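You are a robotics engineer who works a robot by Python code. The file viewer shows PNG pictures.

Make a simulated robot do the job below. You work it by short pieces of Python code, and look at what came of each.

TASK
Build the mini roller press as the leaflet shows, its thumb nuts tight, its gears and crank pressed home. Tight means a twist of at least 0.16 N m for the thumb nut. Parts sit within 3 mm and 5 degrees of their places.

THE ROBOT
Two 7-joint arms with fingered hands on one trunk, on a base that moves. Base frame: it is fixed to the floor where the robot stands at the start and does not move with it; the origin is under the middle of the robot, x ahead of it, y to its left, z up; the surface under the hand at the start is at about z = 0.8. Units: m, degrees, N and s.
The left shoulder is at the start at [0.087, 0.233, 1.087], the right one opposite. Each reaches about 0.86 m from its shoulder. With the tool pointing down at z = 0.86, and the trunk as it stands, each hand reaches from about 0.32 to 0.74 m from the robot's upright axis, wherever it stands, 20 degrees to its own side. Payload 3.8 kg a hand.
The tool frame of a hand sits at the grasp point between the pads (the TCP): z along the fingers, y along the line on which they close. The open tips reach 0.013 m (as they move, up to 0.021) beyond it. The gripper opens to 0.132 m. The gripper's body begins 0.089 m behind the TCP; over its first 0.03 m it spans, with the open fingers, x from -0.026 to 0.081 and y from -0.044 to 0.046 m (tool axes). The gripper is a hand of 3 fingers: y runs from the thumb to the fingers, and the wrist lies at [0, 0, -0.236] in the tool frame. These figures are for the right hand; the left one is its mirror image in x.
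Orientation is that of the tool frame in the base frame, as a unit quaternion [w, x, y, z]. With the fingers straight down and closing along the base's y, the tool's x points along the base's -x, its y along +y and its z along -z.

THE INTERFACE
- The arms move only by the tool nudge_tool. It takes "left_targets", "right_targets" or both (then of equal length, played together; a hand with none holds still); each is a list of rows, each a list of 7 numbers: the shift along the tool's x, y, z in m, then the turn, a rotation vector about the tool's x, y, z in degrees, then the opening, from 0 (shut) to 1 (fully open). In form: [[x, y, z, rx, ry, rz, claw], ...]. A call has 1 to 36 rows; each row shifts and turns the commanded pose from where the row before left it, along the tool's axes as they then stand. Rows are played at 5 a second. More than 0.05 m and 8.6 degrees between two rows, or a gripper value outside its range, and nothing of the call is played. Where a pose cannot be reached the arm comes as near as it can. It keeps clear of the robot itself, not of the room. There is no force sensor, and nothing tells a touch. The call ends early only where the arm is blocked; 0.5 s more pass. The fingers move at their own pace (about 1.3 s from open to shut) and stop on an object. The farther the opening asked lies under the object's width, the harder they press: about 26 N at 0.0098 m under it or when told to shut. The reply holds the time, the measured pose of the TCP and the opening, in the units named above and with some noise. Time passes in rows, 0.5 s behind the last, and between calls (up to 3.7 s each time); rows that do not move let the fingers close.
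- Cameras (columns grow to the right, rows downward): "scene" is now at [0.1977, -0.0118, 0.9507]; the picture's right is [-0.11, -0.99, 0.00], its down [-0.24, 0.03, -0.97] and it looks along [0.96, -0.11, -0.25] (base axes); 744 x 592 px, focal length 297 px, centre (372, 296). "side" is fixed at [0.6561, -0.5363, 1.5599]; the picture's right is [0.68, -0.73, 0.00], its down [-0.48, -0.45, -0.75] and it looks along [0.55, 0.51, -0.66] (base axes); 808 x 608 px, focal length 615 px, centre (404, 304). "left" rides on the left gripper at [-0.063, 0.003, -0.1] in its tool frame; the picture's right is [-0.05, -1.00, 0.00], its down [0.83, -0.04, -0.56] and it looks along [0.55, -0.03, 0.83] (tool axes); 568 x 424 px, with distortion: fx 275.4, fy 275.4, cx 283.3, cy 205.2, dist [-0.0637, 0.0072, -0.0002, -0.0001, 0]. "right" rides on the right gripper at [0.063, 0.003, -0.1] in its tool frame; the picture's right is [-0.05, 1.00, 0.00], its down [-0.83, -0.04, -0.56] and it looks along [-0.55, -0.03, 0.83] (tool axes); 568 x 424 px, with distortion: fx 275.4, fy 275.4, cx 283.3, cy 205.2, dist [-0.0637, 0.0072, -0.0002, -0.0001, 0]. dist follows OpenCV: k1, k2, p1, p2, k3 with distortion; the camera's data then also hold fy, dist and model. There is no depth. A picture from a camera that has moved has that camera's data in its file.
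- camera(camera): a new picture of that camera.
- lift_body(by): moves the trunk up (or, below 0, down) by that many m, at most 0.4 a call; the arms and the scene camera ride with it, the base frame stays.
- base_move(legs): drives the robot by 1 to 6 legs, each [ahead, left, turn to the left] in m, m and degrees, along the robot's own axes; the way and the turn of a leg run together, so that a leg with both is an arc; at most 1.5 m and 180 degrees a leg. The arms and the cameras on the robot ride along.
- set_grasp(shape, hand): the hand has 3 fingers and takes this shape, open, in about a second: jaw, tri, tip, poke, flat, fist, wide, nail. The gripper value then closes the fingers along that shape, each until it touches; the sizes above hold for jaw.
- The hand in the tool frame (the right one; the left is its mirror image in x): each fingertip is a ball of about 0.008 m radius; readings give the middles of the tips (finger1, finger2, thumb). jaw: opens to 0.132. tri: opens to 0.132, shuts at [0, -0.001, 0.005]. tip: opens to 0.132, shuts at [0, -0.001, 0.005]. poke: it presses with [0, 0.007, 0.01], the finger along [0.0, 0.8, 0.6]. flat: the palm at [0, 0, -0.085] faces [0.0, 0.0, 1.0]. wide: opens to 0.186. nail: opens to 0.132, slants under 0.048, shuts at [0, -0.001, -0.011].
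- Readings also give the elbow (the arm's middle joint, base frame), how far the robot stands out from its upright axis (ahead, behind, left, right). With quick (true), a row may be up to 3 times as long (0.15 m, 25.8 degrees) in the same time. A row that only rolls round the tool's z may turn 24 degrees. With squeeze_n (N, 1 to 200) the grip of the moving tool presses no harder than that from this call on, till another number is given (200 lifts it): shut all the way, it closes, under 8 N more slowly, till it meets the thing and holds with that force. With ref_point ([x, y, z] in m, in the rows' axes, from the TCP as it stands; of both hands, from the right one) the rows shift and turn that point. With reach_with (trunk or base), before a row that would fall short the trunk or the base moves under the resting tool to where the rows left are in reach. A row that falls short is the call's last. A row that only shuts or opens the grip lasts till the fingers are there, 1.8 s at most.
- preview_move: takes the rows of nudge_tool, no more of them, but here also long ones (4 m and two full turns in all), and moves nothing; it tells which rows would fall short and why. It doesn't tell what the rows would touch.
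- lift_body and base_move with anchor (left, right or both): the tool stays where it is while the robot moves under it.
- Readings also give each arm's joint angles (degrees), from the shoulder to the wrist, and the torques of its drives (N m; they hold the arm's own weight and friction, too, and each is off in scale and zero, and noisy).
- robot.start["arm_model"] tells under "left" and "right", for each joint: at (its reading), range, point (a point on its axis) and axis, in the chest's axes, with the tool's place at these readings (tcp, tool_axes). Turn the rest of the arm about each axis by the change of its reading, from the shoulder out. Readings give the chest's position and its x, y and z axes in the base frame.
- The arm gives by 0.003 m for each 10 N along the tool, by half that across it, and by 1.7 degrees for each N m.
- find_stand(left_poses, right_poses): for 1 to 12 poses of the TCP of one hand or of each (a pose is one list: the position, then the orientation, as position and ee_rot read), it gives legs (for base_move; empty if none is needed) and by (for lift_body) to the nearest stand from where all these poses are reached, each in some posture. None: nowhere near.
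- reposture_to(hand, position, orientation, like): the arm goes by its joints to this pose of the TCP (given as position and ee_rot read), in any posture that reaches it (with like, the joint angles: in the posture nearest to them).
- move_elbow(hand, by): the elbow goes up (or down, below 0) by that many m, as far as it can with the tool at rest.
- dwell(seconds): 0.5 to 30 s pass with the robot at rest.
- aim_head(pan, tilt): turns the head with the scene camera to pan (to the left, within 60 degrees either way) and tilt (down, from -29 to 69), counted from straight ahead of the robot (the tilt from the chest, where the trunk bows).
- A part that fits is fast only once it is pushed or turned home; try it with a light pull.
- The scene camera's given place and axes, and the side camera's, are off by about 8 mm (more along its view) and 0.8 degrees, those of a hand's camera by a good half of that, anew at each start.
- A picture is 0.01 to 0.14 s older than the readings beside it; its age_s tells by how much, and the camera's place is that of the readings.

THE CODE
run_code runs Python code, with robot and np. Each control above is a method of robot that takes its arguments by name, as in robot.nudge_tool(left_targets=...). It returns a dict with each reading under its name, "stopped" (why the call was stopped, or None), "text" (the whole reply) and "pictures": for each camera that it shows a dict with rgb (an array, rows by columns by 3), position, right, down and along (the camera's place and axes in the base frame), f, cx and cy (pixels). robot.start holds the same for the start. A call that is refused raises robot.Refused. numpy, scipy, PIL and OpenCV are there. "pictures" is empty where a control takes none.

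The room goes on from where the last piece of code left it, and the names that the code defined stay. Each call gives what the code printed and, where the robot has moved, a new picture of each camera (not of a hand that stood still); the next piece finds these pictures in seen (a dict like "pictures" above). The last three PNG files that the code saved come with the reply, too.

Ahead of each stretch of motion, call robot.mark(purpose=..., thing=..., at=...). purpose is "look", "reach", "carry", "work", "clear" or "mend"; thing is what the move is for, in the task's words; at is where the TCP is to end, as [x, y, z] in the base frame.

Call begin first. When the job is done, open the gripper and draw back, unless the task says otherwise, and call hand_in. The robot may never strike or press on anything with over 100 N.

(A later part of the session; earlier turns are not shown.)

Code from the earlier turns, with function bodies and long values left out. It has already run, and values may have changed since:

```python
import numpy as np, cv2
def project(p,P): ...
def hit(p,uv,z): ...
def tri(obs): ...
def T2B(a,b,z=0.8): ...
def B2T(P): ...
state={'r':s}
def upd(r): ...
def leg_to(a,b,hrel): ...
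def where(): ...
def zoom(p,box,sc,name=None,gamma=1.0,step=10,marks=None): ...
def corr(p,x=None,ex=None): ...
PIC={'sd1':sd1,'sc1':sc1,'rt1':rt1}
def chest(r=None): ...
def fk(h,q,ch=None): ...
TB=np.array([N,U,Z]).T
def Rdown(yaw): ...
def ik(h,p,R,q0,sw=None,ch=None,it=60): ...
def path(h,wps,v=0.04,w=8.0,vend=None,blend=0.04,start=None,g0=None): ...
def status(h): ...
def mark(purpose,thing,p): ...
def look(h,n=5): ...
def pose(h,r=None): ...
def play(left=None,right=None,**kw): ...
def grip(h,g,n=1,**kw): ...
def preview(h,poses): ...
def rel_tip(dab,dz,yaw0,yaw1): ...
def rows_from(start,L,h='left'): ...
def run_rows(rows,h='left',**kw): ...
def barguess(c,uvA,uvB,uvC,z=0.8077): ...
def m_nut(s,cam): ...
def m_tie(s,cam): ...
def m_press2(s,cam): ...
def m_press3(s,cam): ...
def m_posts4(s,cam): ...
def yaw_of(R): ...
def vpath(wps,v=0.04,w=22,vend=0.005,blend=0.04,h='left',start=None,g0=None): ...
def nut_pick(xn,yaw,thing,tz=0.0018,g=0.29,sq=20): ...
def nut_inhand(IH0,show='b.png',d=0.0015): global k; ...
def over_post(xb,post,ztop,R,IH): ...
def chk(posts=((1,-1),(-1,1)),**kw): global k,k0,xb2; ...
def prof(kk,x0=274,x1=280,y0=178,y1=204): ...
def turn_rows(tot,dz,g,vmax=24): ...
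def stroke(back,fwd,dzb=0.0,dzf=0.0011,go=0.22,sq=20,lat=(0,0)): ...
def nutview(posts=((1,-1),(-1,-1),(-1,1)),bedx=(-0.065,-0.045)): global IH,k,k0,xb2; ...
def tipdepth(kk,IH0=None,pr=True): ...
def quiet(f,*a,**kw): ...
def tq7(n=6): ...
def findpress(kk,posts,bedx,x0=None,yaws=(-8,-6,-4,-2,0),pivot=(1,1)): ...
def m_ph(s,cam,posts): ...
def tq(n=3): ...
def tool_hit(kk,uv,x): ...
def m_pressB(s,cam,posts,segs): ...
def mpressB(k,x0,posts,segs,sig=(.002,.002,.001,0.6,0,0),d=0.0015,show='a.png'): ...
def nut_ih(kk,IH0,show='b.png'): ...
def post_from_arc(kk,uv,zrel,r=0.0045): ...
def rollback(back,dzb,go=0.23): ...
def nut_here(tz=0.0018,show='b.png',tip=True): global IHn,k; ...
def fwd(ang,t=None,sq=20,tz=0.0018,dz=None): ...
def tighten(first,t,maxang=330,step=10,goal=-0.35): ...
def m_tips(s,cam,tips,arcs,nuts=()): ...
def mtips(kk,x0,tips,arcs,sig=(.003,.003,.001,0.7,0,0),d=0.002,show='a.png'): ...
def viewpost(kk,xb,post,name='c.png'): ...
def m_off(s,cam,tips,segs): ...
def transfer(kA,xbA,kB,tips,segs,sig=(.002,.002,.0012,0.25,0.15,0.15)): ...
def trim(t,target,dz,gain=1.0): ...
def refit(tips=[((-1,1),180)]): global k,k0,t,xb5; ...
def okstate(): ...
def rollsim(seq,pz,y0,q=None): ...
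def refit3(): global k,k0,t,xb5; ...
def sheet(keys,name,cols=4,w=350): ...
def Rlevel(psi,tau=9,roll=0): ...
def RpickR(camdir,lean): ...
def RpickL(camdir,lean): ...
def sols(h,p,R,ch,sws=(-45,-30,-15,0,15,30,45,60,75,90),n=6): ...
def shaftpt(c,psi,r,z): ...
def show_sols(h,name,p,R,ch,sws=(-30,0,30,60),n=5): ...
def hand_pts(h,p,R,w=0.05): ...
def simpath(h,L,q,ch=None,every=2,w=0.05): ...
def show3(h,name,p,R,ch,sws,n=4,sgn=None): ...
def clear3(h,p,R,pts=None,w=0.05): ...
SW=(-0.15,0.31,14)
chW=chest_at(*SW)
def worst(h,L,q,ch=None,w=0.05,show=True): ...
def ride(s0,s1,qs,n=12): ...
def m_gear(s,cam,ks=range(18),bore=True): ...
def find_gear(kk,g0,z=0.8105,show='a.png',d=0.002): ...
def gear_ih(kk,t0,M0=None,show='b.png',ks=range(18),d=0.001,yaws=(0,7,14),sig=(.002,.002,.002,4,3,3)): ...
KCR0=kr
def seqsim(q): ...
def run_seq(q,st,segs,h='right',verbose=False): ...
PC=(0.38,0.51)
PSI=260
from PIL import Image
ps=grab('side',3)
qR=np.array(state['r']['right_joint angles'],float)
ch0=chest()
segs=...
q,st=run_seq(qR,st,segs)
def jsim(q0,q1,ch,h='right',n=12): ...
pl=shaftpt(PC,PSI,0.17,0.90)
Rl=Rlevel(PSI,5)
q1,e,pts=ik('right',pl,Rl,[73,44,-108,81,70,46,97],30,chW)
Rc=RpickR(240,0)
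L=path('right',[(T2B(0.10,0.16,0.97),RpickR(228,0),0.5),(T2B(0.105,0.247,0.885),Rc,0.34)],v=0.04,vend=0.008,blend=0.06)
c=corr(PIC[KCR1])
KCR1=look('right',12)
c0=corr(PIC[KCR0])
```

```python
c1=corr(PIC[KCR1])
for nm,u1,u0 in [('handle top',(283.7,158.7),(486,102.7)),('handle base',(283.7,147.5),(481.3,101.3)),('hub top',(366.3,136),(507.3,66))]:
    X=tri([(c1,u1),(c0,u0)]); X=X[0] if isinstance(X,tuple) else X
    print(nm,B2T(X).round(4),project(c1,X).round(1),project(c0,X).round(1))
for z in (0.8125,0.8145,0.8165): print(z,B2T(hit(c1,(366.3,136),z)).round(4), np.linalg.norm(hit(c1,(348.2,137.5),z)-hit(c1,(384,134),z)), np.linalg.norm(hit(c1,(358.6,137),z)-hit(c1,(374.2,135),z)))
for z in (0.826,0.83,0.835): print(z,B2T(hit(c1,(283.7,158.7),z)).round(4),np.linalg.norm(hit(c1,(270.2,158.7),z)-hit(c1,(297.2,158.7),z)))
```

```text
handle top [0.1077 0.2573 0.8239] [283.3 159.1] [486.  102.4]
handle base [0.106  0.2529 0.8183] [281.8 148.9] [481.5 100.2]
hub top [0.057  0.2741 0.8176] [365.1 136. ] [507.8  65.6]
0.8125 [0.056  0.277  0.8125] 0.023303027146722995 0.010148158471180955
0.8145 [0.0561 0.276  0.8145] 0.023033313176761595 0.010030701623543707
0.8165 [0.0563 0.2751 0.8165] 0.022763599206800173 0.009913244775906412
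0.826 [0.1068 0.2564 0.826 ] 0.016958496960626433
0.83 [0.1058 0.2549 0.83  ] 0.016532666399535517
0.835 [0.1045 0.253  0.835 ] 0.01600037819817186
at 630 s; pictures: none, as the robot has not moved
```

```python
Pb=hit(c1,(283.7,147.5),0.8078); print(B2T(Pb).round(4),[(z,project(c1,np.r_[Pb[:2],z]).round(1)) for z in (0.825,0.828,0.831)])
Ph=T2B(0.1062,0.2553,0.8252)-0.0025*Rc[:,1]
L=path('right',[(Ph+[0,0,0.025],Rc,0.32),(Ph,Rc,0.30)],v=0.02,vend=0.004,blend=0.015)
worst('right',L,np.array(state['r']['right_joint angles']),w=0)
r=play(right=L); 
KCR2=look('right',5); zoom(PIC[KCR2],(200,110,440,270),5,'a.png',gamma=0.6,marks=[project(corr(PIC[KCR2]),T2B(0.1062,0.2553,0.828))])
```

```text
[0.1068 0.2564 0.8078] [(0.825, array([283.6, 158. ])), (0.828, array([283.6, 160. ])), (0.831, array([283.5, 162.1]))]
5 rows q [ 82.  49. -88. 111.  78. -73. -47.] max|q| [ 87.  54.  88. 117.  84.  76.  47.] sw 9 {'leaf': (0.012, 'knuck', 4), 'back': (0.393, 'elbow', 0), 'far': (0.549, 'knuck', 2), 'table': (0.011, 'tip', 4)}
["right joints allow a turn about the tool's z of: [240.0, -120.0]"]
right t=631.0 TCP [0.1082 0.2537 0.8246] yaw 59.9 tilt 0.1 w 0.0394 q [81.9, 49.0, -87.2, 111.5, 77.9, -72.9, -47.3] sw 9 {'leaf': (0.016, 'hand'), 'back': (0.371, 'elbow'), 'far': (0.553, 'fore')}
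   tips [[0.0117, 0.028, 0.0053], [-0.0118, 0.0283, 0.0052], [-0.0001, -0.0286, 0.0044]] tq [14.03, 2.83, 7.4, 0.97, -0.06, 0.18, 0.05]
   err mm [-0.1 -0.4 -0.6] deg [-0.11  0.    0.06]
at 631 s; pictures: scene, right, side, a.png
```

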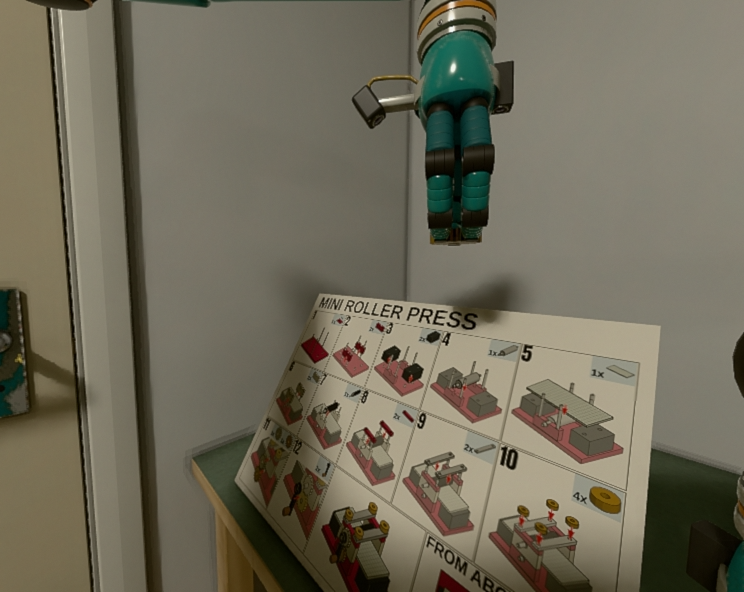

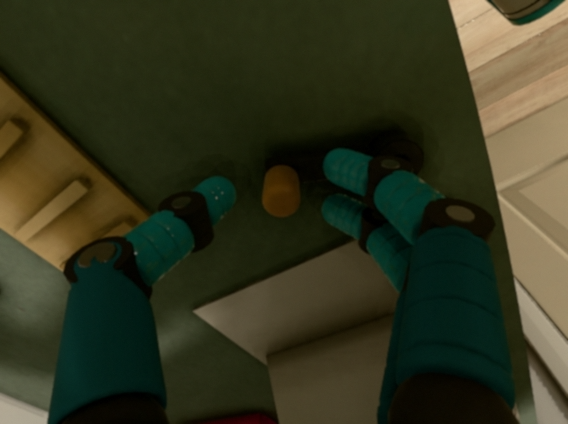

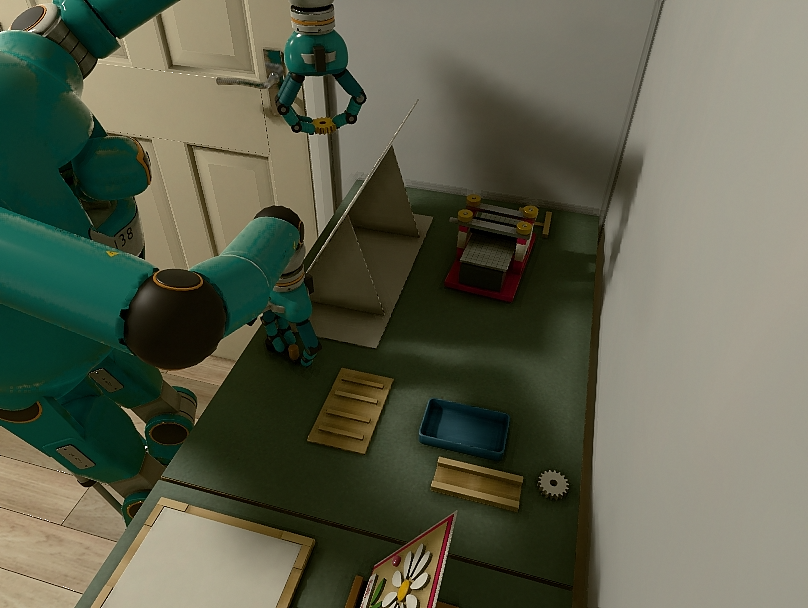

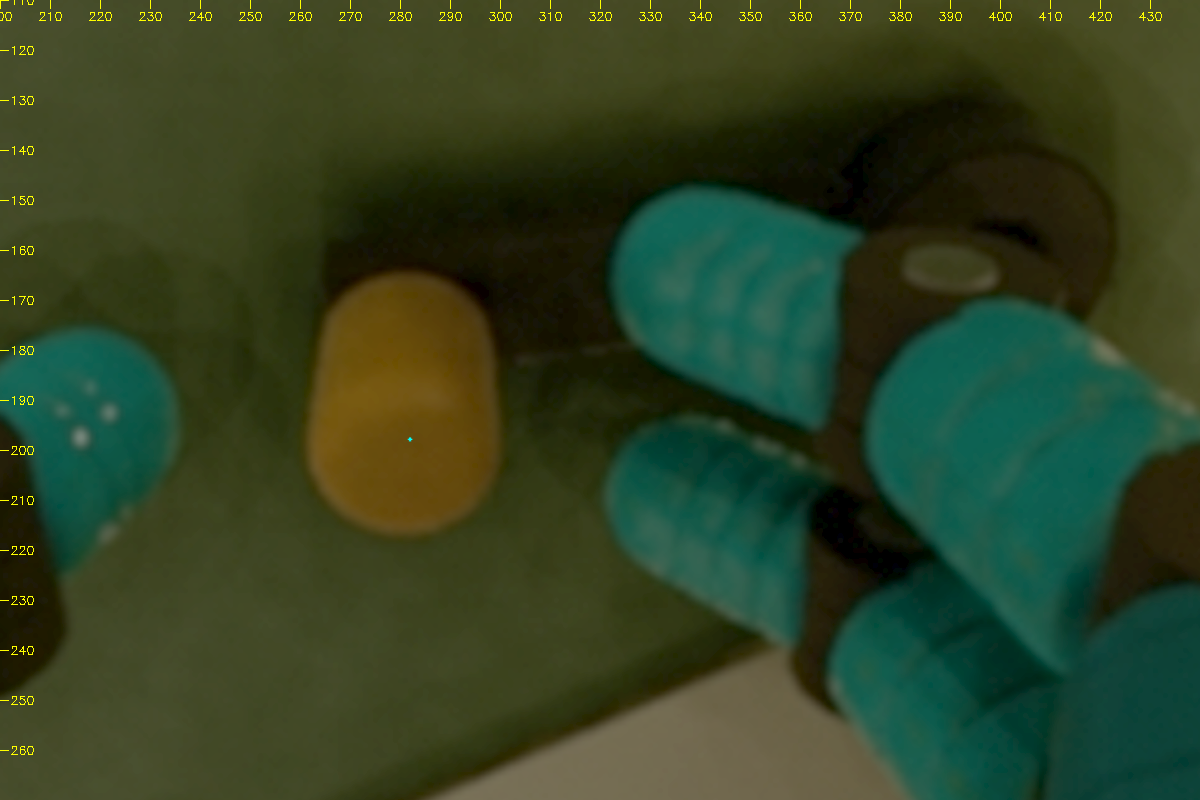

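```python
grip('right',0.0,3,squeeze_n=16)
mark('carry','crank',T2B(0.17,0.03,0.90))
p,R=pose('right')
L=path('right',[(p+[0,0,0.02],R,0),(T2B(0.112,0.235,0.875),R,0)],v=0.015,vend=0.01,blend=0.015)
r=play(right=L)
KCR3=look('right',5); zoom(PIC[KCR3],(200,110,440,270),5,'a.png',gamma=0.6)
```

```text
["right joints allow a turn about the tool's z of: [240.0, -120.0]"]
right t=633.1 TCP [0.1082 0.2538 0.8251] yaw 59.9 tilt 0.1 w 0.0049 q [82.0, 49.0, -87.1, 111.6, 78.0, -72.9, -47.3] sw 9 {'leaf': (0.015, 'hand'), 'back': (0.371, 'elbow'), 'far': (0.553, 'fore')}
   tips [[0.0121, 0.0125, 0.0059], [-0.012, 0.0043, 0.0025], [0.0005, -0.0111, 0.0046]] tq [13.58, 2.96, 7.6, -0.02, 0.07, 0.15, -0.04]
   err mm [-0.2 -0.  -0.7] deg [0.02 0.01 0.12]
["right joints allow a turn about the tool's z of: [220.0, -120.0]"]
right t=634.6 TCP [0.1122 0.2349 0.8751] yaw 59.9 tilt 0.2 w 0.0049 q [86.6, 55.5, -85.0, 117.1, 83.7, -75.2, -48.2] sw 10 {'leaf': (0.038, 'hand'), 'back': (0.37, 'elbow'), 'far': (0.572, 'fore')}
   tips [[0.0121, 0.0125, 0.0059], [-0.012, 0.0043, 0.0025], [-0.0007, -0.0112, 0.0035]] tq [13.53, 2.31, 6.94, -0.57, 0.1, 0.02, -0.06]
   err mm [ 0.2 -0.1  0.1] deg [ 0.02 -0.11  0.09]
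at 635 s; pictures: scene, right, side, a.png
```

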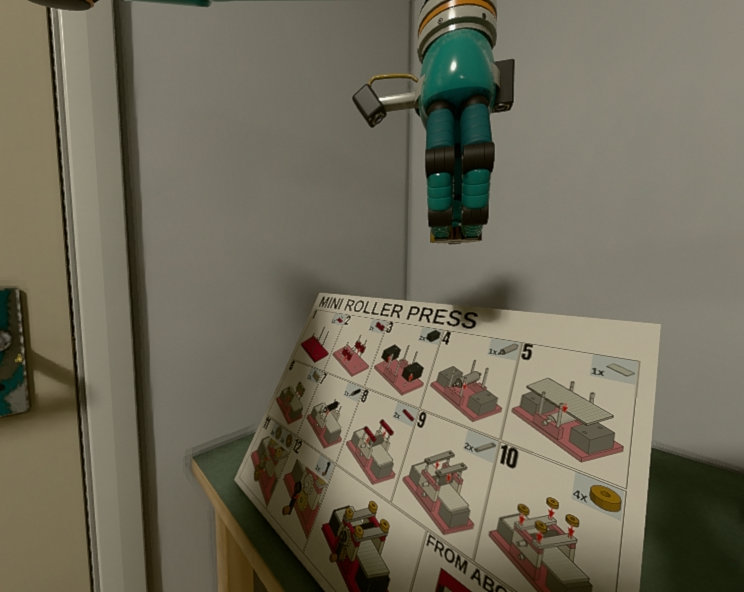

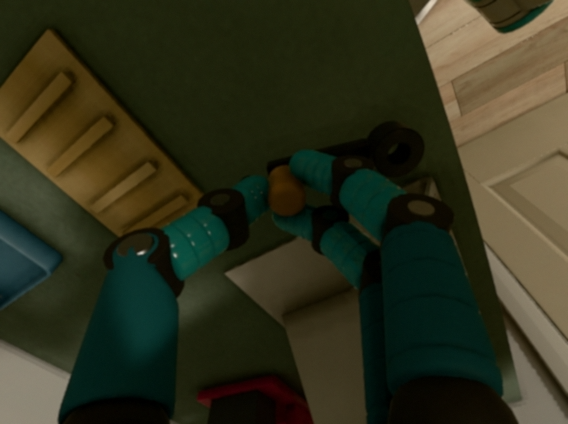

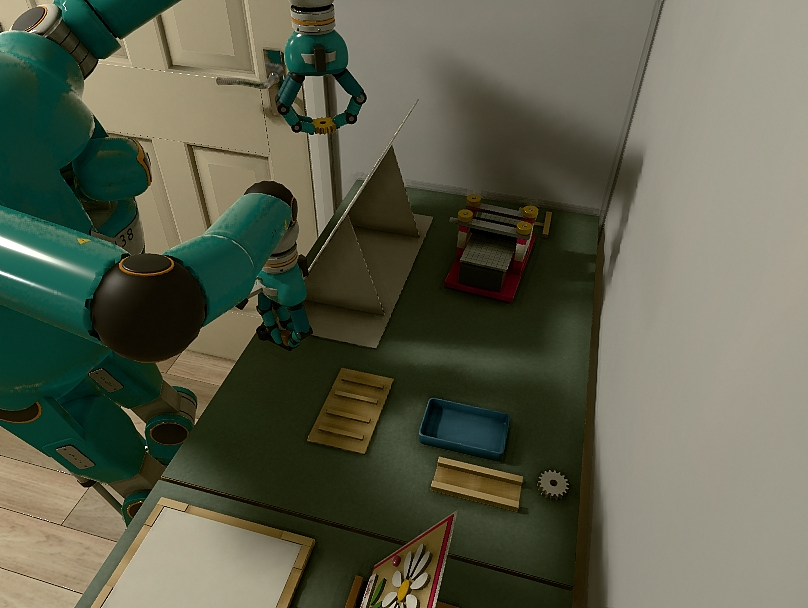

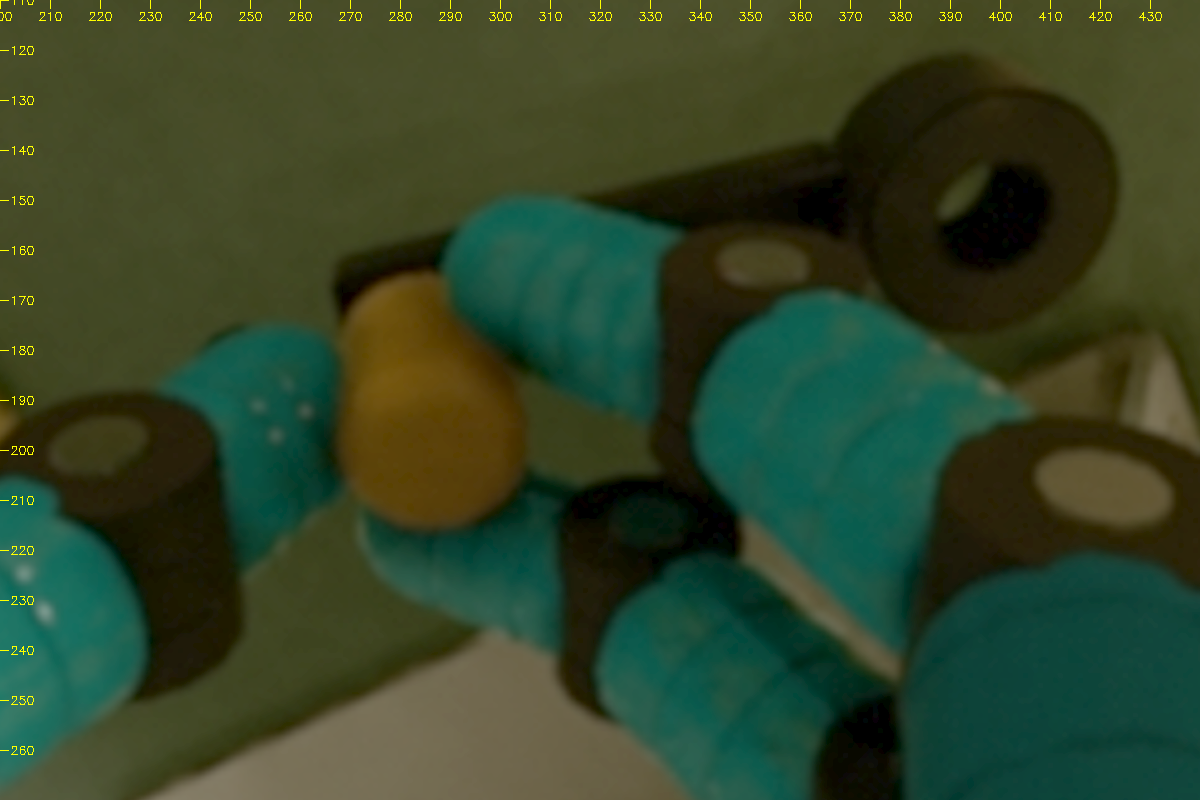

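```python
qR=np.array(state['r']['right_joint angles'],float)
L=path('right',[(T2B(0.14,0.17,0.89),RpickR(255,0),0),(T2B(0.20,0.04,0.89),RpickR(285,0),0)],v=0.035,w=6,vend=0.008,blend=0.05)
q=worst('right',L,qR,w=0.02)
if preview('right',L):
    r=play(right=L)
qR=np.array(state['r']['right_joint angles'],float); qL=np.array(state['r']['left_joint angles'],float)
ride((-0.289,0.221,21.3),SW,{'left':qL,'right':qR},n=7)
print(leg_to(*SW))
```

```text
10 rows q [  81.   87.  -86.  115.   91.  -69. -128.] max|q| [ 87.  87.  86. 120.  91.  75. 128.] sw 19 {'leaf': (0.05, 'brk', 0), 'back': (0.329, 'knuck', 9), 'far': (0.584, 'knuck', 0), 'table': (0.065, 'tip', 0)}
preview: every row is in reach
["right joints allow a turn about the tool's z of: [300.0, -40.0]"]
right t=637.1 TCP [0.1994 0.038  0.8896] yaw 105.1 tilt 0.4 w 0.0047 q [79.9, 86.7, -85.3, 115.3, 90.9, -69.3, -128.1] sw 19 {'leaf': (0.231, 'hand'), 'back': (0.331, 'fing'), 'far': (0.731, 'upper')}
   tips [[0.0121, 0.0125, 0.0059], [-0.0112, 0.0037, 0.0042], [-0.0007, -0.0112, 0.0035]] tq [9.81, 3.54, 6.9, -1.15, -0.05, 0.08, -0.05]
   err mm [-0.6 -2.  -0.4] deg [-0.34  0.24 -0.11]
[-0.29  0.22 21.3 ] leg 0.357 ([0.11, 0.44, 1.13], (0.064, 'tip'), (0.145, 'elbow'), [-0.12, 0.64, 1.34]) ([0.2, 0.04, 0.89], (0.23, 'brk'), (0.767, 'brk'), [0.06, -0.2, 1.23])
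[-0.27  0.24 20.08] leg 0.345 ([0.14, 0.45, 1.13], (0.051, 'tip'), (0.133, 'elbow'), [-0.09, 0.65, 1.34]) ([0.22, 0.05, 0.89], (0.227, 'brk'), (0.761, 'brk'), [0.08, -0.19, 1.23])
[-0.24  0.25 18.87] leg 0.335 ([0.16, 0.46, 1.13], (0.048, 'tip'), (0.121, 'elbow'), [-0.06, 0.66, 1.34]) ([0.24, 0.05, 0.89], (0.225, 'brk'), (0.754, 'upper'), [0.09, -0.19, 1.23])
[-0.22  0.27 17.65] leg 0.326 ([0.19, 0.46, 1.13], (0.051, 'tip'), (0.11, 'elbow'), [-0.03, 0.67, 1.34]) ([0.25, 0.06, 0.89], (0.225, 'brk'), (0.741, 'upper'), [0.11, -0.18, 1.23])
[-0.2   0.28 16.43] leg 0.318 ([0.22, 0.47, 1.13], (0.048, 'tip'), (0.117, 'elbow'), [0.0, 0.68, 1.34]) ([0.27, 0.06, 0.89], (0.227, 'brk'), (0.729, 'upper'), [0.12, -0.17, 1.23])
[-0.17  0.3  15.22] leg 0.312 ([0.25, 0.47, 1.13], (0.053, 'tip'), (0.108, 'elbow'), [0.04, 0.69, 1.34]) ([0.29, 0.06, 0.89], (0.23, 'brk'), (0.717, 'upper'), [0.13, -0.16, 1.23])
[-0.15  0.31 14.  ] leg 0.308 ([0.27, 0.48, 1.13], (0.069, 'tip'), (0.099, 'elbow'), [0.07, 0.7, 1.34]) ([0.31, 0.07, 0.89], (0.236, 'brk'), (0.705, 'upper'), [0.15, -0.16, 1.23])
[0.15961940986182432, 0.042991454513865705, -7.300000000000011]
at 637 s; pictures: scene, right, side
```

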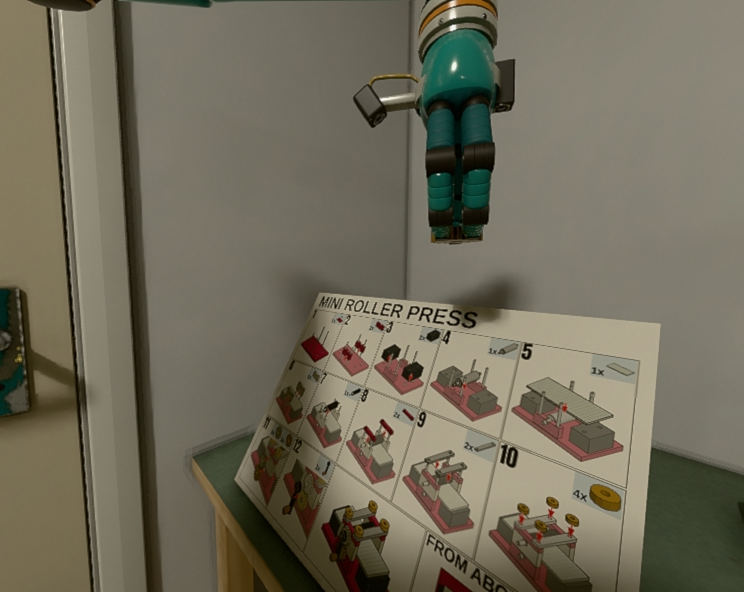

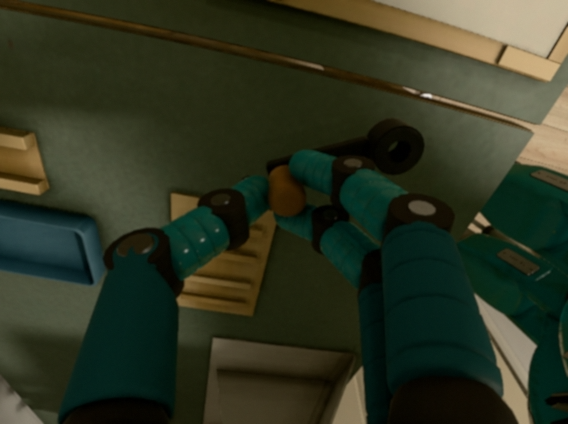

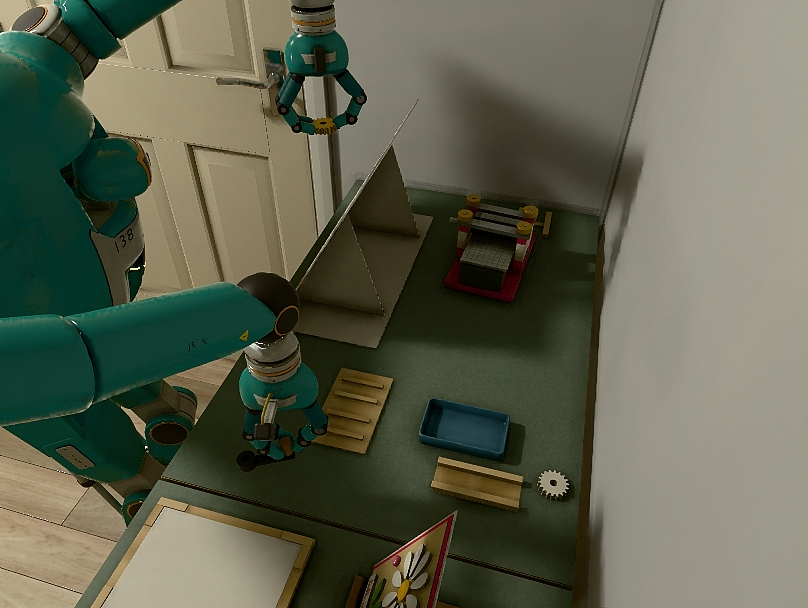

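```python
mark('carry','crank and brass gear',T2B(0.31,0.07,0.89))
r=upd(robot.base_move(legs=[leg_to(*SW)])); print(r['stopped']); where(); status('left'); status('right'); print(r['stands out'], r['trunk travel left (down, up)'], B2T(chest()[0]))
```

```text
None
base a,b,hrel [-0.15   0.308] 14.1
left t=639.1 TCP [0.2726 0.4792 1.1265] yaw 112.4 tilt 1.4 w 0.0253 q [118.1, 48.6, -82.3, 89.8, -64.6, 90.8, 74.6] sw 16 {'leaf': (0.071, 'fing'), 'back': (0.257, 'fing'), 'far': (0.077, 'elbow')}
   tips [[-0.0119, 0.0202, -0.0109], [0.012, 0.0197, -0.0105], [-0.0002, -0.0245, -0.0124]] tq [13.74, 3.56, 6.46, -3.04, -0.04, -0.15, 0.0]
right t=639.1 TCP [0.3102 0.0682 0.8901] yaw 97.8 tilt 0.4 w 0.004 q [79.9, 86.7, -85.3, 115.3, 90.9, -69.4, -127.9] sw 19 {'leaf': (0.23, 'hand'), 'back': (0.219, 'fing'), 'far': (0.656, 'upper')}
   tips [[0.0121, 0.0125, 0.0059], [-0.0125, 0.0056, 0.0049], [-0.0007, -0.0112, 0.0035]] tq [9.53, 3.44, 7.04, -1.14, -0.09, 0.12, -0.04]
[0.527, 0.28, 0.397, 0.6] [-0.476, 0.006] [-0.16407283  0.30446634  1.1795    ]
at 639 s; pictures: scene, right, left, side
```

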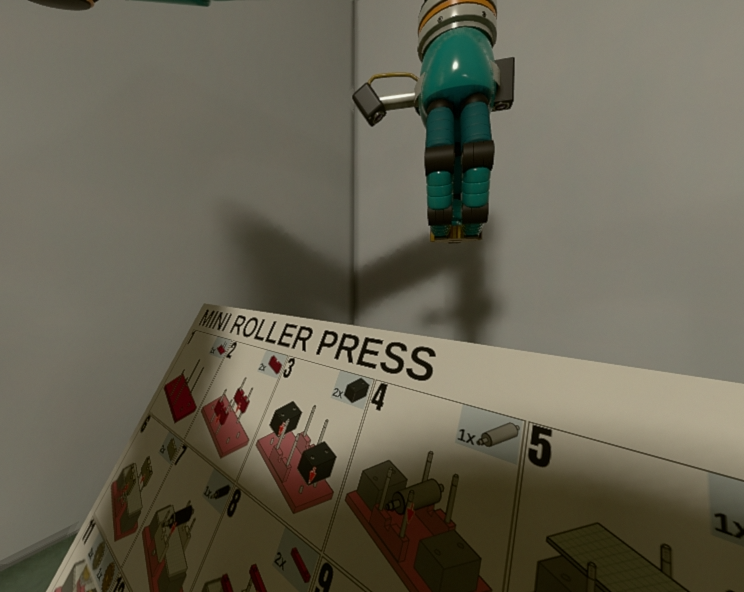

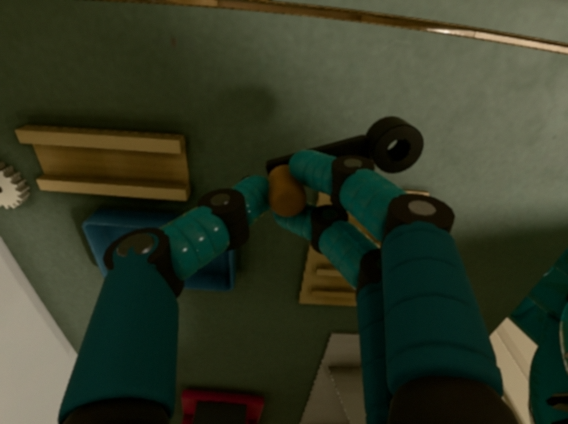

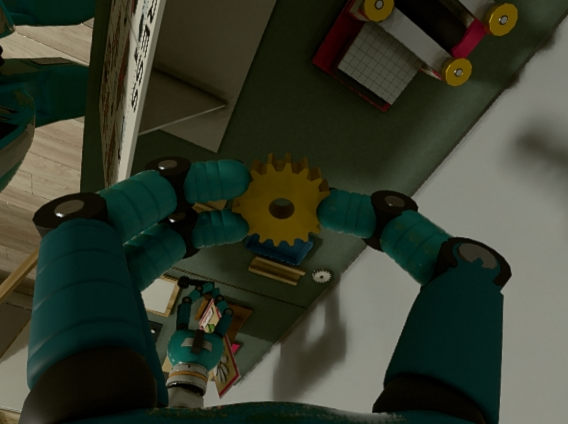

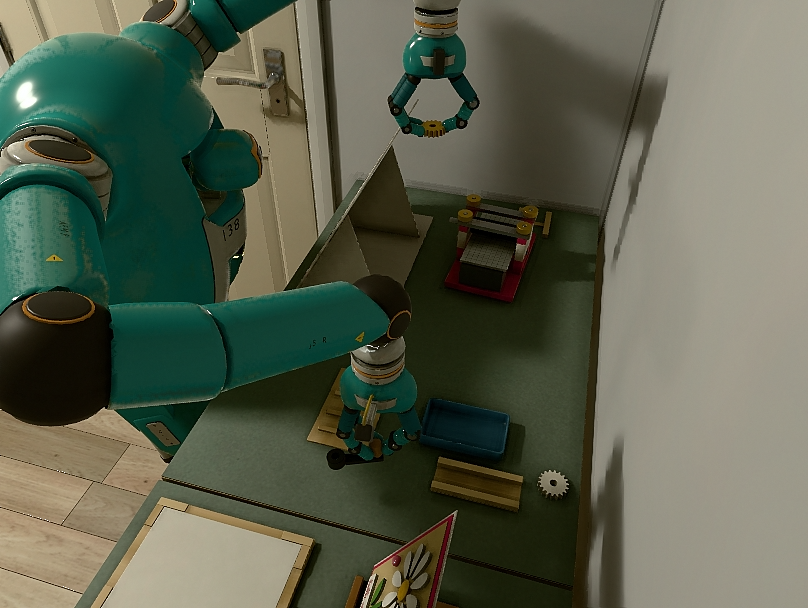

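```python
chW=chest()
qR=np.array(state['r']['right_joint angles'],float); qL=np.array(state['r']['left_joint angles'],float)
for spot in [(0.33,0.31),(0.36,0.31),(0.40,0.31)]:
  for yw in (90,60):
    print(spot,yw)
    segs=[('down',chW,[(T2B(spot[0]+0.0,0.37,1.0),Rdown((112+yw)/2)),(T2B(*spot,0.86),Rdown(yw)),(T2B(*spot,0.7972),Rdown(yw))]),
      ('press',chW,[(T2B(*spot,0.86),Rdown(yw)),(T2B(0.38,0.45,0.98),Rdown(yw/2)),(T2B(0.38,0.608,0.97),Rdown(-5)),(T2B(0.38,0.608,0.906),Rdown(-5))]),
      ('turn',chW,[(T2B(0.38,0.56,0.906),Rdown(5)),(T2B(0.38,0.51,0.906),Rdown(80))])]
    q,st=run_seq(qL,pose('left'),segs,h='left')
```

```text
(0.33, 0.31) 90
down    min|q6| 69 maxdq 4 15 rows q [ 95.   3. -95.  52. -83.  69.  53.] max|q| [118.  49.  95.  90.  83.  91.  75.] sw 16 {'leaf': (0.0, 'fore', 14), 'back': (0.192, 'knuck', 9), 'far': (0.107, 'elbow', 0), 'table': (-0.017, 'tip', 14)}
press   min|q6| 70 maxdq 11 19 rows q [ 93.  40. -86.  61. -82.  79. -70.] max|q| [104.  42.  95.  63.  83.  85.  70.] sw 12 {'leaf': (0.012, 'fore', 0), 'back': (0.121, 'cam', 14), 'far': (0.095, 'elbow', 15), 'table': (-0.001, 'tip', 0)}
turn    min|q6| 77 maxdq 9 13 rows q [ 97.  31. -89.  62. -80.  77.  25.] max|q| [97. 40. 89. 62. 82. 79. 70.] sw 15 {'leaf': (0.071, 'fore', 0), 'back': (0.121, 'cam', 0), 'far': (0.103, 'elbow', 0), 'table': (0.092, 'tip', 0)}
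(0.33, 0.31) 60
down    min|q6| 70 maxdq 5 15 rows q [ 94.   4. -93.  52. -85.  70.  23.] max|q| [118.  49.  93.  90.  85.  91.  75.] sw 14 {'leaf': (-0.002, 'fore', 14), 'back': (0.193, 'knuck', 7), 'far': (0.107, 'elbow', 0), 'table': (-0.017, 'tip', 14)}
press   min|q6| 71 maxdq 10 18 rows q [ 93.  40. -85.  61. -82.  79. -70.] max|q| [104.  42.  93.  63.  85.  85.  70.] sw 12 {'leaf': (0.009, 'fore', 0), 'back': (0.121, 'cam', 13), 'far': (0.094, 'elbow', 15), 'table': (-0.001, 'tip', 0)}
turn    min|q6| 78 maxdq 9 13 rows q [ 97.  31. -88.  62. -80.  78.  25.] max|q| [97. 40. 88. 62. 83. 79. 70.] sw 15 {'leaf': (0.071, 'fore', 0), 'back': (0.121, 'cam', 0), 'far': (0.103, 'elbow', 0), 'table': (0.092, 'tip', 0)}
(0.36, 0.31) 90
down    min|q6| 71 maxdq 6 16 rows q [ 94.  -4. -94.  34. -81.  71.  42.] max|q| [118.  49.  94.  90.  81.  91.  75.] sw 15 {'leaf': (-0.005, 'fore', 15), 'back': (0.162, 'knuck', 10), 'far': (0.107, 'elbow', 0), 'table': (-0.017, 'tip', 15)}
press   min|q6| 72 maxdq 10 19 rows q [ 93.  40. -86.  61. -82.  79. -70.] max|q| [105.  42.  94.  63.  82.  85.  70.] sw 13 {'leaf': (0.007, 'fore', 0), 'back': (0.121, 'cam', 14), 'far': (0.095, 'elbow', 15), 'table': (-0.002, 'tip', 0)}
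turn    min|q6| 77 maxdq 9 13 rows q [ 98.  31. -89.  62. -80.  77.  25.] max|q| [98. 40. 89. 62. 82. 79. 70.] sw 15 {'leaf': (0.071, 'fore', 0), 'back': (0.121, 'cam', 0), 'far': (0.103, 'elbow', 0), 'table': (0.092, 'tip', 0)}
(0.36, 0.31) 60
down    min|q6| 72 maxdq 6 16 rows q [ 93.  -3. -92.  34. -83.  72.  12.] max|q| [118.  49.  92.  90.  83.  91.  75.] sw 12 {'leaf': (-0.007, 'fore', 15), 'back': (0.164, 'knuck', 7), 'far': (0.107, 'elbow', 0), 'table': (-0.017, 'tip', 15)}
press   min|q6| 73 maxdq 10 18 rows q [ 93.  40. -85.  61. -82.  79. -70.] max|q| [104.  42.  92.  63.  83.  85.  70.] sw 12 {'leaf': (0.005, 'fore', 0), 'back': (0.121, 'cam', 13), 'far': (0.094, 'elbow', 15), 'table': (-0.002, 'tip', 0)}
turn    min|q6| 78 maxdq 9 13 rows q [ 97.  31. -89.  62. -80.  78.  25.] max|q| [97. 40. 89. 62. 82. 79. 70.] sw 15 {'leaf': (0.071, 'fore', 0), 'back': (0.121, 'cam', 0), 'far': (0.103, 'elbow', 0), 'table': (0.092, 'tip', 0)}
(0.4, 0.31) 90
down    min|q6| 75 maxdq 21 16 rows q [ 93. -17. -89.   2. -80.  75.  23.] max|q| [118.  49.  90.  90.  80.  91.  75.] sw -170 {'leaf': (-0.023, 'fore', 15), 'back': (0.122, 'knuck', 10), 'far': (0.109, 'elbow', 0), 'table': (-0.017, 'tip', 15), 'short': (0.025, 15)}
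press   min|q6| 76 maxdq 10 19 rows q [  94.   11.  -14.    2. -149.   94. -101.] max|q| [106.  17.  89.   2. 149. 100. 101.] sw 121 {'leaf': (-0.013, 'fore', 0), 'back': (0.108, 'fore', 11), 'far': (0.178, 'knuck', 16), 'table': (-0.002, 'tip', 0), 'short': (0.036, 18)}
turn    min|q6| 94 maxdq 9 13 rows q [  97.    2.   -4.    2. -160.   94.   -6.] max|q| [ 97.  11.  14.   2. 160.  94. 101.] sw 109 {'leaf': (0.07, 'fore', 0), 'back': (0.11, 'fore', 2), 'far': (0.194, 'knuck', 0), 'table': (0.092, 'tip', 0), 'short': (0.037, 12)}
(0.4, 0.31) 60
down    min|q6| 75 maxdq 21 16 rows q [ 92. -18. -88.   2. -81.  75.  -7.] max|q| [118.  49.  88.  90.  81.  91.  75.] sw -171 {'leaf': (-0.023, 'fore', 15), 'back': (0.123, 'knuck', 8), 'far': (0.109, 'elbow', 0), 'table': (-0.017, 'tip', 15), 'short': (0.025, 15)}
press   min|q6| 76 maxdq 9 18 rows q [  94.   11.  -16.    2. -147.   94. -101.] max|q| [106.  18.  88.   2. 147. 100. 101.] sw 123 {'leaf': (-0.013, 'fore', 0), 'back': (0.108, 'fore', 11), 'far': (0.178, 'knuck', 15), 'table': (-0.002, 'tip', 0), 'short': (0.036, 17)}
turn    min|q6| 94 maxdq 9 13 rows q [  97.    2.   -4.    2. -160.   94.   -6.] max|q| [ 97.  11.  16.   2. 160.  94. 101.] sw 110 {'leaf': (0.07, 'fore', 0), 'back': (0.11, 'fore', 2), 'far': (0.194, 'knuck', 0), 'table': (0.092, 'tip', 0), 'short': (0.037, 12)}
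at 639 s; pictures: none, as the robot has not moved
```

```python
for spot in [(0.30,0.31),(0.32,0.33),(0.34,0.36),(0.38,0.37),(0.42,0.40),(0.46,0.44),(0.49,0.48)]:
    out=[]
    for sw in (15,35,55,75):
        q,e,pts=ik('left',T2B(*spot,0.7972),Rdown(80),[95,3,-95,52,-83,69,53],sw,chW,it=150)
        c=clear3('left',T2B(*spot,0.7972),Rdown(80),pts,0.03); out.append((sw,c['leaf'],round(e,3),int(q[3]),int(q[2])))
    print(spot,out)
```

```text
(0.3, 0.31) [(15, (-0.002, 'fore'), 0.0, 63, -95), (35, (0.017, 'fore'), 0.0, 63, -110), (55, (0.025, 'fore'), 0.0, 63, -125), (75, (0.027, 'fore'), 0.0, 63, -140)]
(0.32, 0.33) [(15, (0.001, 'fore'), 0.0, 59, -94), (35, (0.022, 'fore'), 0.0, 59, -110), (55, (0.032, 'fore'), 0.0, 59, -126), (75, (0.034, 'fore'), 0.0, 59, -142)]
(0.34, 0.36) [(15, (0.003, 'fore'), 0.0, 56, -94), (35, (0.025, 'fore'), 0.0, 56, -111), (55, (0.037, 'fore'), 0.0, 56, -127), (75, (0.041, 'fore'), 0.0, 55, -143)]
(0.38, 0.37) [(15, (-0.002, 'fore'), 0.0, 36, -93), (35, (0.014, 'fore'), 0.0, 36, -111), (55, (0.023, 'fore'), 0.0, 35, -128), (75, (0.028, 'fore'), 0.0, 35, -146)]
(0.42, 0.4) [(15, (-0.02, 'fore'), 0.099, 7, -147), (35, (-0.02, 'fore'), 0.066, 25, -17), (55, (0.004, 'fore'), 0.073, 13, -38), (75, (0.013, 'fore'), 0.07, 12, -61)]
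(0.46, 0.44) [(15, (-0.016, 'fore'), 0.11, 4, -141), (35, (0.016, 'fore'), 0.132, 15, 0), (55, (0.021, 'fore'), 0.15, 15, -16), (75, (0.01, 'fore'), 0.045, 19, -101)]
(0.49, 0.48) [(15, (-0.002, 'fore'), 0.189, 2, -144), (35, (0.039, 'fore'), 0.163, 2, -15), (55, (0.057, 'fore'), 0.184, 2, -35), (75, (0.07, 'fore'), 0.194, 2, -55)]
at 639 s; pictures: none, as the robot has not moved
```

```python
spot=(0.335,0.352)
for sw0 in (45,55):
    p,R=pose('left'); q=qL.copy(); e0=B2T(fk('left',q,chW)[2][3])
    for s_ in np.linspace(16,sw0,6): q,e,pts=ik('left',p,R,q,s_,chW)
    print('sw',sw0,q.round(0),'elbow',e0.round(3),B2T(pts[3]).round(3))
    segs=[('down',chW,[(T2B(0.33,0.39,1.0),Rdown(100)),(T2B(*spot,0.86),Rdown(80)),(T2B(*spot,0.7972),Rdown(80))]),
      ('press',chW,[(T2B(*spot,0.87),Rdown(80)),(T2B(0.36,0.45,0.98),Rdown(40)),(T2B(0.38,0.608,0.97),Rdown(-5)),(T2B(0.38,0.608,0.906),Rdown(-5))]),
      ('turn',chW,[(T2B(0.38,0.56,0.906),Rdown(5)),(T2B(0.38,0.51,0.906),Rdown(80))])]
    q,st=run_seq(q,pose('left'),segs,h='left')
```

```text
sw 45 [ 140.   45. -115.   89.  -43.   73.   61.] elbow [0.066 0.701 1.339] [0.031 0.653 1.422]
down    min|q6| 55 maxdq 4 15 rows q [ 105.    6. -118.   57.  -58.   55.   37.] max|q| [140.  45. 118.  89.  58.  73.  61.] sw 43 {'leaf': (0.03, 'fore', 14), 'back': (0.188, 'knuck', 10), 'far': (0.154, 'elbow', 0), 'table': (-0.017, 'tip', 14)}
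press   min|q6| 55 maxdq 11 17 rows q [ 102.   39. -105.   60.  -66.   70.  -73.] max|q| [116.  41. 118.  68.  66.  75.  73.] sw 30 {'leaf': (0.041, 'fore', 0), 'back': (0.121, 'cam', 13), 'far': (0.109, 'elbow', 14), 'table': (-0.001, 'tip', 0)}
turn    min|q6| 65 maxdq 9 13 rows q [ 109.   28. -113.   61.  -57.   65.   20.] max|q| [109.  39. 113.  62.  66.  70.  73.] sw 40 {'leaf': (0.095, 'fore', 0), 'back': (0.121, 'cam', 0), 'far': (0.118, 'elbow', 0), 'table': (0.092, 'tip', 0)}
sw 55 [ 146.   42. -126.   89.  -34.   69.   55.] elbow [0.066 0.701 1.339] [0.021 0.627 1.444]
down    min|q6| 51 maxdq 4 15 rows q [ 109.    4. -125.   57.  -48.   51.   33.] max|q| [146.  42. 126.  89.  48.  69.  55.] sw 53 {'leaf': (0.035, 'fore', 14), 'back': (0.188, 'knuck', 10), 'far': (0.18, 'elbow', 0), 'table': (-0.017, 'tip', 14)}
press   min|q6| 52 maxdq 11 17 rows q [ 105.   38. -111.   60.  -61.   67.  -74.] max|q| [120.  40. 125.  68.  61.  72.  74.] sw 36 {'leaf': (0.046, 'fore', 0), 'back': (0.121, 'cam', 13), 'far': (0.117, 'elbow', 14), 'table': (-0.001, 'tip', 0)}
turn    min|q6| 61 maxdq 9 13 rows q [ 113.   26. -122.   61.  -49.   61.   17.] max|q| [113.  38. 122.  62.  61.  67.  74.] sw 49 {'leaf': (0.102, 'fore', 0), 'back': (0.121, 'cam', 0), 'far': (0.126, 'elbow', 0), 'table': (0.092, 'tip', 0)}
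at 639 s; pictures: none, as the robot has not moved
```

```python
mark('carry','brass gear',T2B(*spot,0.797))
r=upd(robot.move_elbow(hand='left',by=0.10)); print(r['stopped']); status('left')
qL=np.array(r['left_joint angles'],float); qR=np.array(r['right_joint angles'],float); chW=chest()
LL=path('left',[(T2B(0.33,0.39,1.0),Rdown(100),0),(T2B(*spot,0.90),Rdown(85),0),(T2B(*spot,0.835),Rdown(80),0)],v=0.035,vend=0.006,blend=0.04)
Rs=RpickR(290,0)
LR=path('right',[(T2B(0.325,0.07,0.855),Rs,0),(T2B(0.325,0.07,0.8252),Rs,0)],v=0.01,w=3,vend=0.002,blend=0.01)
worst('left',LL,qL,w=0.03); worst('right',LR,qR,w=0.02)
print(len(LL),len(LR)); print(preview('left',LL),preview('right',LR))
```

```text
None
left t=640.8 TCP [0.2747 0.4796 1.1269] yaw 112.6 tilt 1.7 w 0.0252 q [145.3, 43.6, -122.5, 89.9, -37.5, 69.9, 57.9] sw 52 {'leaf': (0.073, 'fing'), 'back': (0.255, 'fing'), 'far': (0.134, 'upper')}
   tips [[-0.0119, 0.0202, -0.0109], [0.012, 0.0197, -0.0105], [-0.0002, -0.0245, -0.0124]] tq [12.15, 2.58, 4.35, -5.19, 0.03, 0.0, -0.05]
12 rows q [ 114.    8. -122.   63.  -51.   53.   36.] max|q| [145.  44. 122.  90.  51.  70.  58.] sw 50 {'leaf': (0.062, 'fore', 11), 'back': (0.191, 'knuck', 8), 'far': (0.169, 'elbow', 0), 'table': (0.021, 'tip', 11)}
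9 rows q [  75.   81.  -88.  110.   85.  -63. -140.] max|q| [ 81.  88.  88. 116.  91.  70. 140.] sw 21 {'leaf': (0.237, 'brk', 0), 'back': (0.205, 'knuck', 5), 'far': (0.704, 'upper', 0), 'table': (0.011, 'tip', 8)}
12 9
preview: every row is in reach
preview: every row is in reach
True True
at 641 s; pictures: scene, side
```

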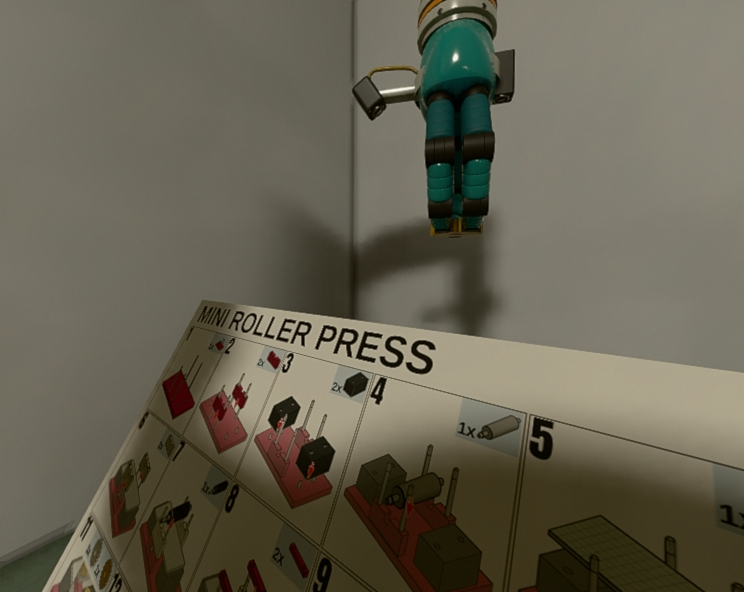

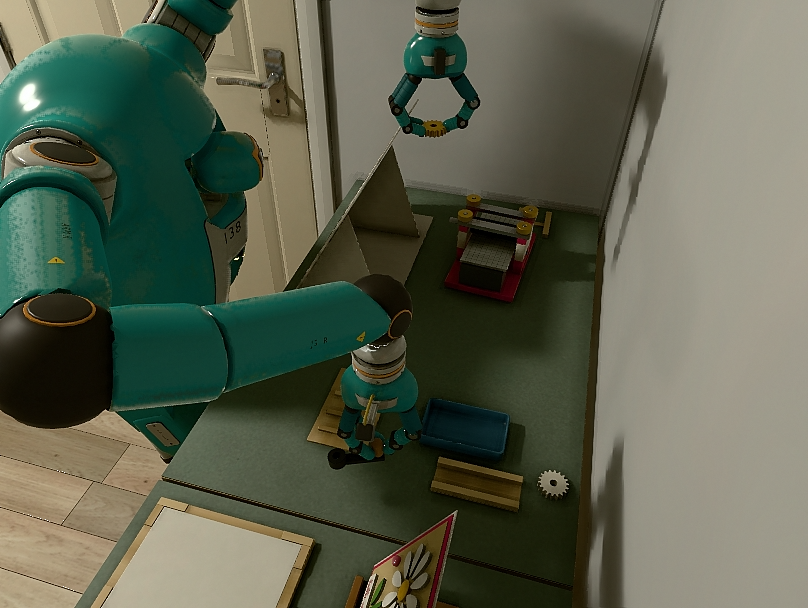

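```python
r=play(left=LL,right=LR); print(B2T(chest()[0]))
qL=np.array(r['left_joint angles'],float)
p,R=pose('left'); L=path('left',[(T2B(*spot,0.7975),Rdown(80),0)],v=0.012,vend=0.002); worst('left',L,qL,w=0.03)
```

```text
["left joints allow a turn about the tool's z of: [210.0, -150.0]", "right joints allow a turn about the tool's z of: [310.0, -30.0]"]
left t=643.5 TCP [0.3317 0.3517 0.8323] yaw 79.8 tilt 0.1 w 0.0251 q [111.5, 8.0, -120.7, 62.4, -52.4, 53.6, 36.5] sw 49 {'leaf': (0.048, 'fore'), 'back': (0.195, 'fing'), 'far': (0.196, 'upper')}
   tips [[-0.0119, 0.0202, -0.0109], [0.012, 0.0197, -0.0105], [-0.0002, -0.0245, -0.0124]] tq [15.53, 5.18, 4.0, -4.16, -0.03, -0.13, 0.05]
   err mm [-3.3 -0.3 -2.7] deg [0.11 0.02 0.18]
right t=643.5 TCP [0.3228 0.0685 0.8236] yaw 109.9 tilt 0.4 w 0.004 q [73.5, 80.5, -87.5, 109.1, 85.0, -63.0, -140.1] sw 21 {'leaf': (0.235, 'fore'), 'back': (0.209, 'fing'), 'far': (0.655, 'upper')}
   tips [[0.0112, 0.0116, 0.0052], [-0.0116, 0.004, 0.0033], [-0.0003, -0.0113, 0.0045]] tq [9.83, 5.16, 6.51, -1.02, -0.07, 0.32, -0.06]
   err mm [-2.2 -1.5 -1.6] deg [-0.24  0.27  0.07]
[-0.16271145  0.30624022  1.1796    ]
6 rows q [ 107.    5. -122.   57.  -53.   53.   35.] max|q| [112.   8. 122.  62.  53.  54.  36.] sw 48 {'leaf': (0.034, 'fore', 5), 'back': (0.191, 'knuck', 4), 'far': (0.245, 'upper', 3), 'table': (-0.017, 'tip', 5)}
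at 644 s; pictures: scene, right, left, side
```

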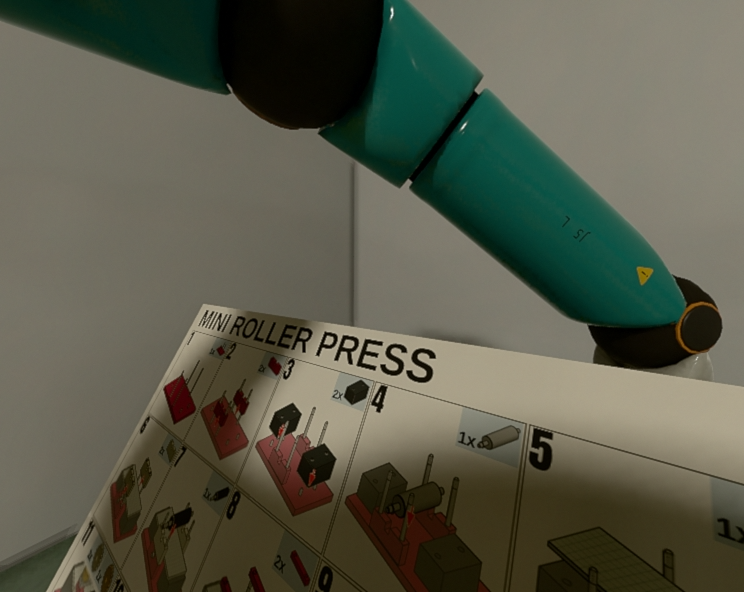

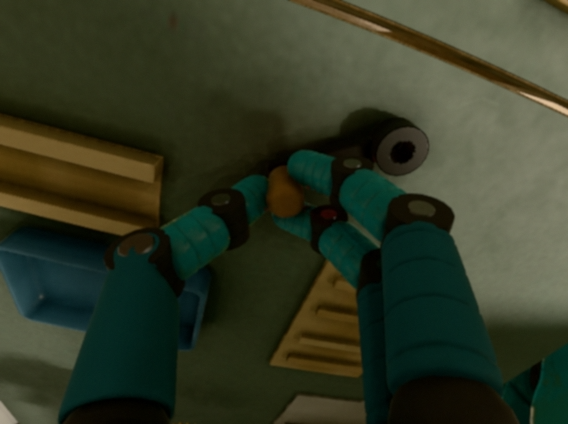

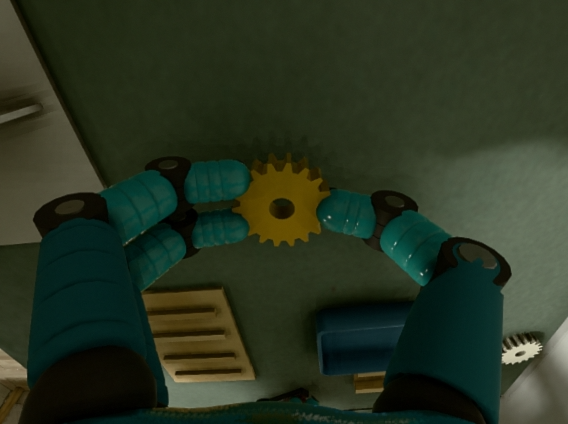

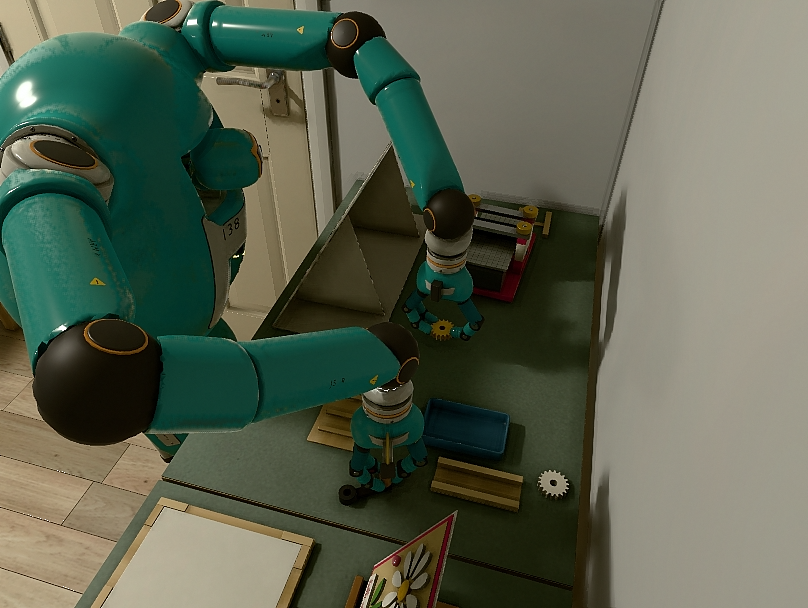

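```python
pL,RL=pose('left'); pR,RR_=pose('right'); print(B2T(pL),B2T(pR))
LL=path('left',[(np.r_[pL[:2],0.7977],Rdown(80),0)],v=0.01,vend=0.002)
LR=[(pR,RR_,0.15),(pR,RR_,0.28),(pR,RR_,0.3),(pR,RR_,0.3)]+path('right',[(pR+[0,0,0.05],RR_,0.3)],v=0.02,vend=0.008,g0=0.3)
mark('carry','brass gear',np.r_[pL[:2],0.7977])
r=play(left=LL,right=LR)
```

```text
[0.33418122 0.35191418 0.834325  ] [0.32445441 0.06962942 0.8248    ]
["left joints allow a turn about the tool's z of: [210.0, -150.0]", "right joints allow a turn about the tool's z of: [310.0, -30.0]"]
left t=645.6 TCP [0.3334 0.352  0.7967] yaw 79.9 tilt 0.1 w 0.0252 q [107.2, 5.4, -121.9, 58.3, -53.7, 52.4, 35.7] sw 48 {'leaf': (0.023, 'fore'), 'back': (0.194, 'fing'), 'far': (0.195, 'upper')}
   tips [[-0.0121, 0.0189, -0.0115], [0.0114, 0.0198, -0.0116], [-0.0002, -0.0245, -0.0124]] tq [14.39, 5.05, 3.4, -3.13, 0.04, 0.03, -0.01]
   err mm [-0.8  0.1 -1. ] deg [ 0.02 -0.11  0.06]
right t=645.6 TCP [0.3241 0.0676 0.8756] yaw 109.9 tilt 0.2 w 0.0401 q [77.2, 84.5, -84.3, 111.9, 89.9, -68.1, -141.7] sw 19 {'leaf': (0.239, 'hand'), 'back': (0.202, 'fing'), 'far': (0.655, 'upper')}
   tips [[0.0121, 0.0278, 0.0055], [-0.0116, 0.028, 0.0053], [-0.0005, -0.0293, 0.0039]] tq [10.64, 4.69, 6.96, -1.09, 0.02, 0.2, -0.02]
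   err mm [-0.3 -2.   0.8] deg [ 0.   -0.22  0.05]
at 646 s; pictures: scene, right, left, side
```

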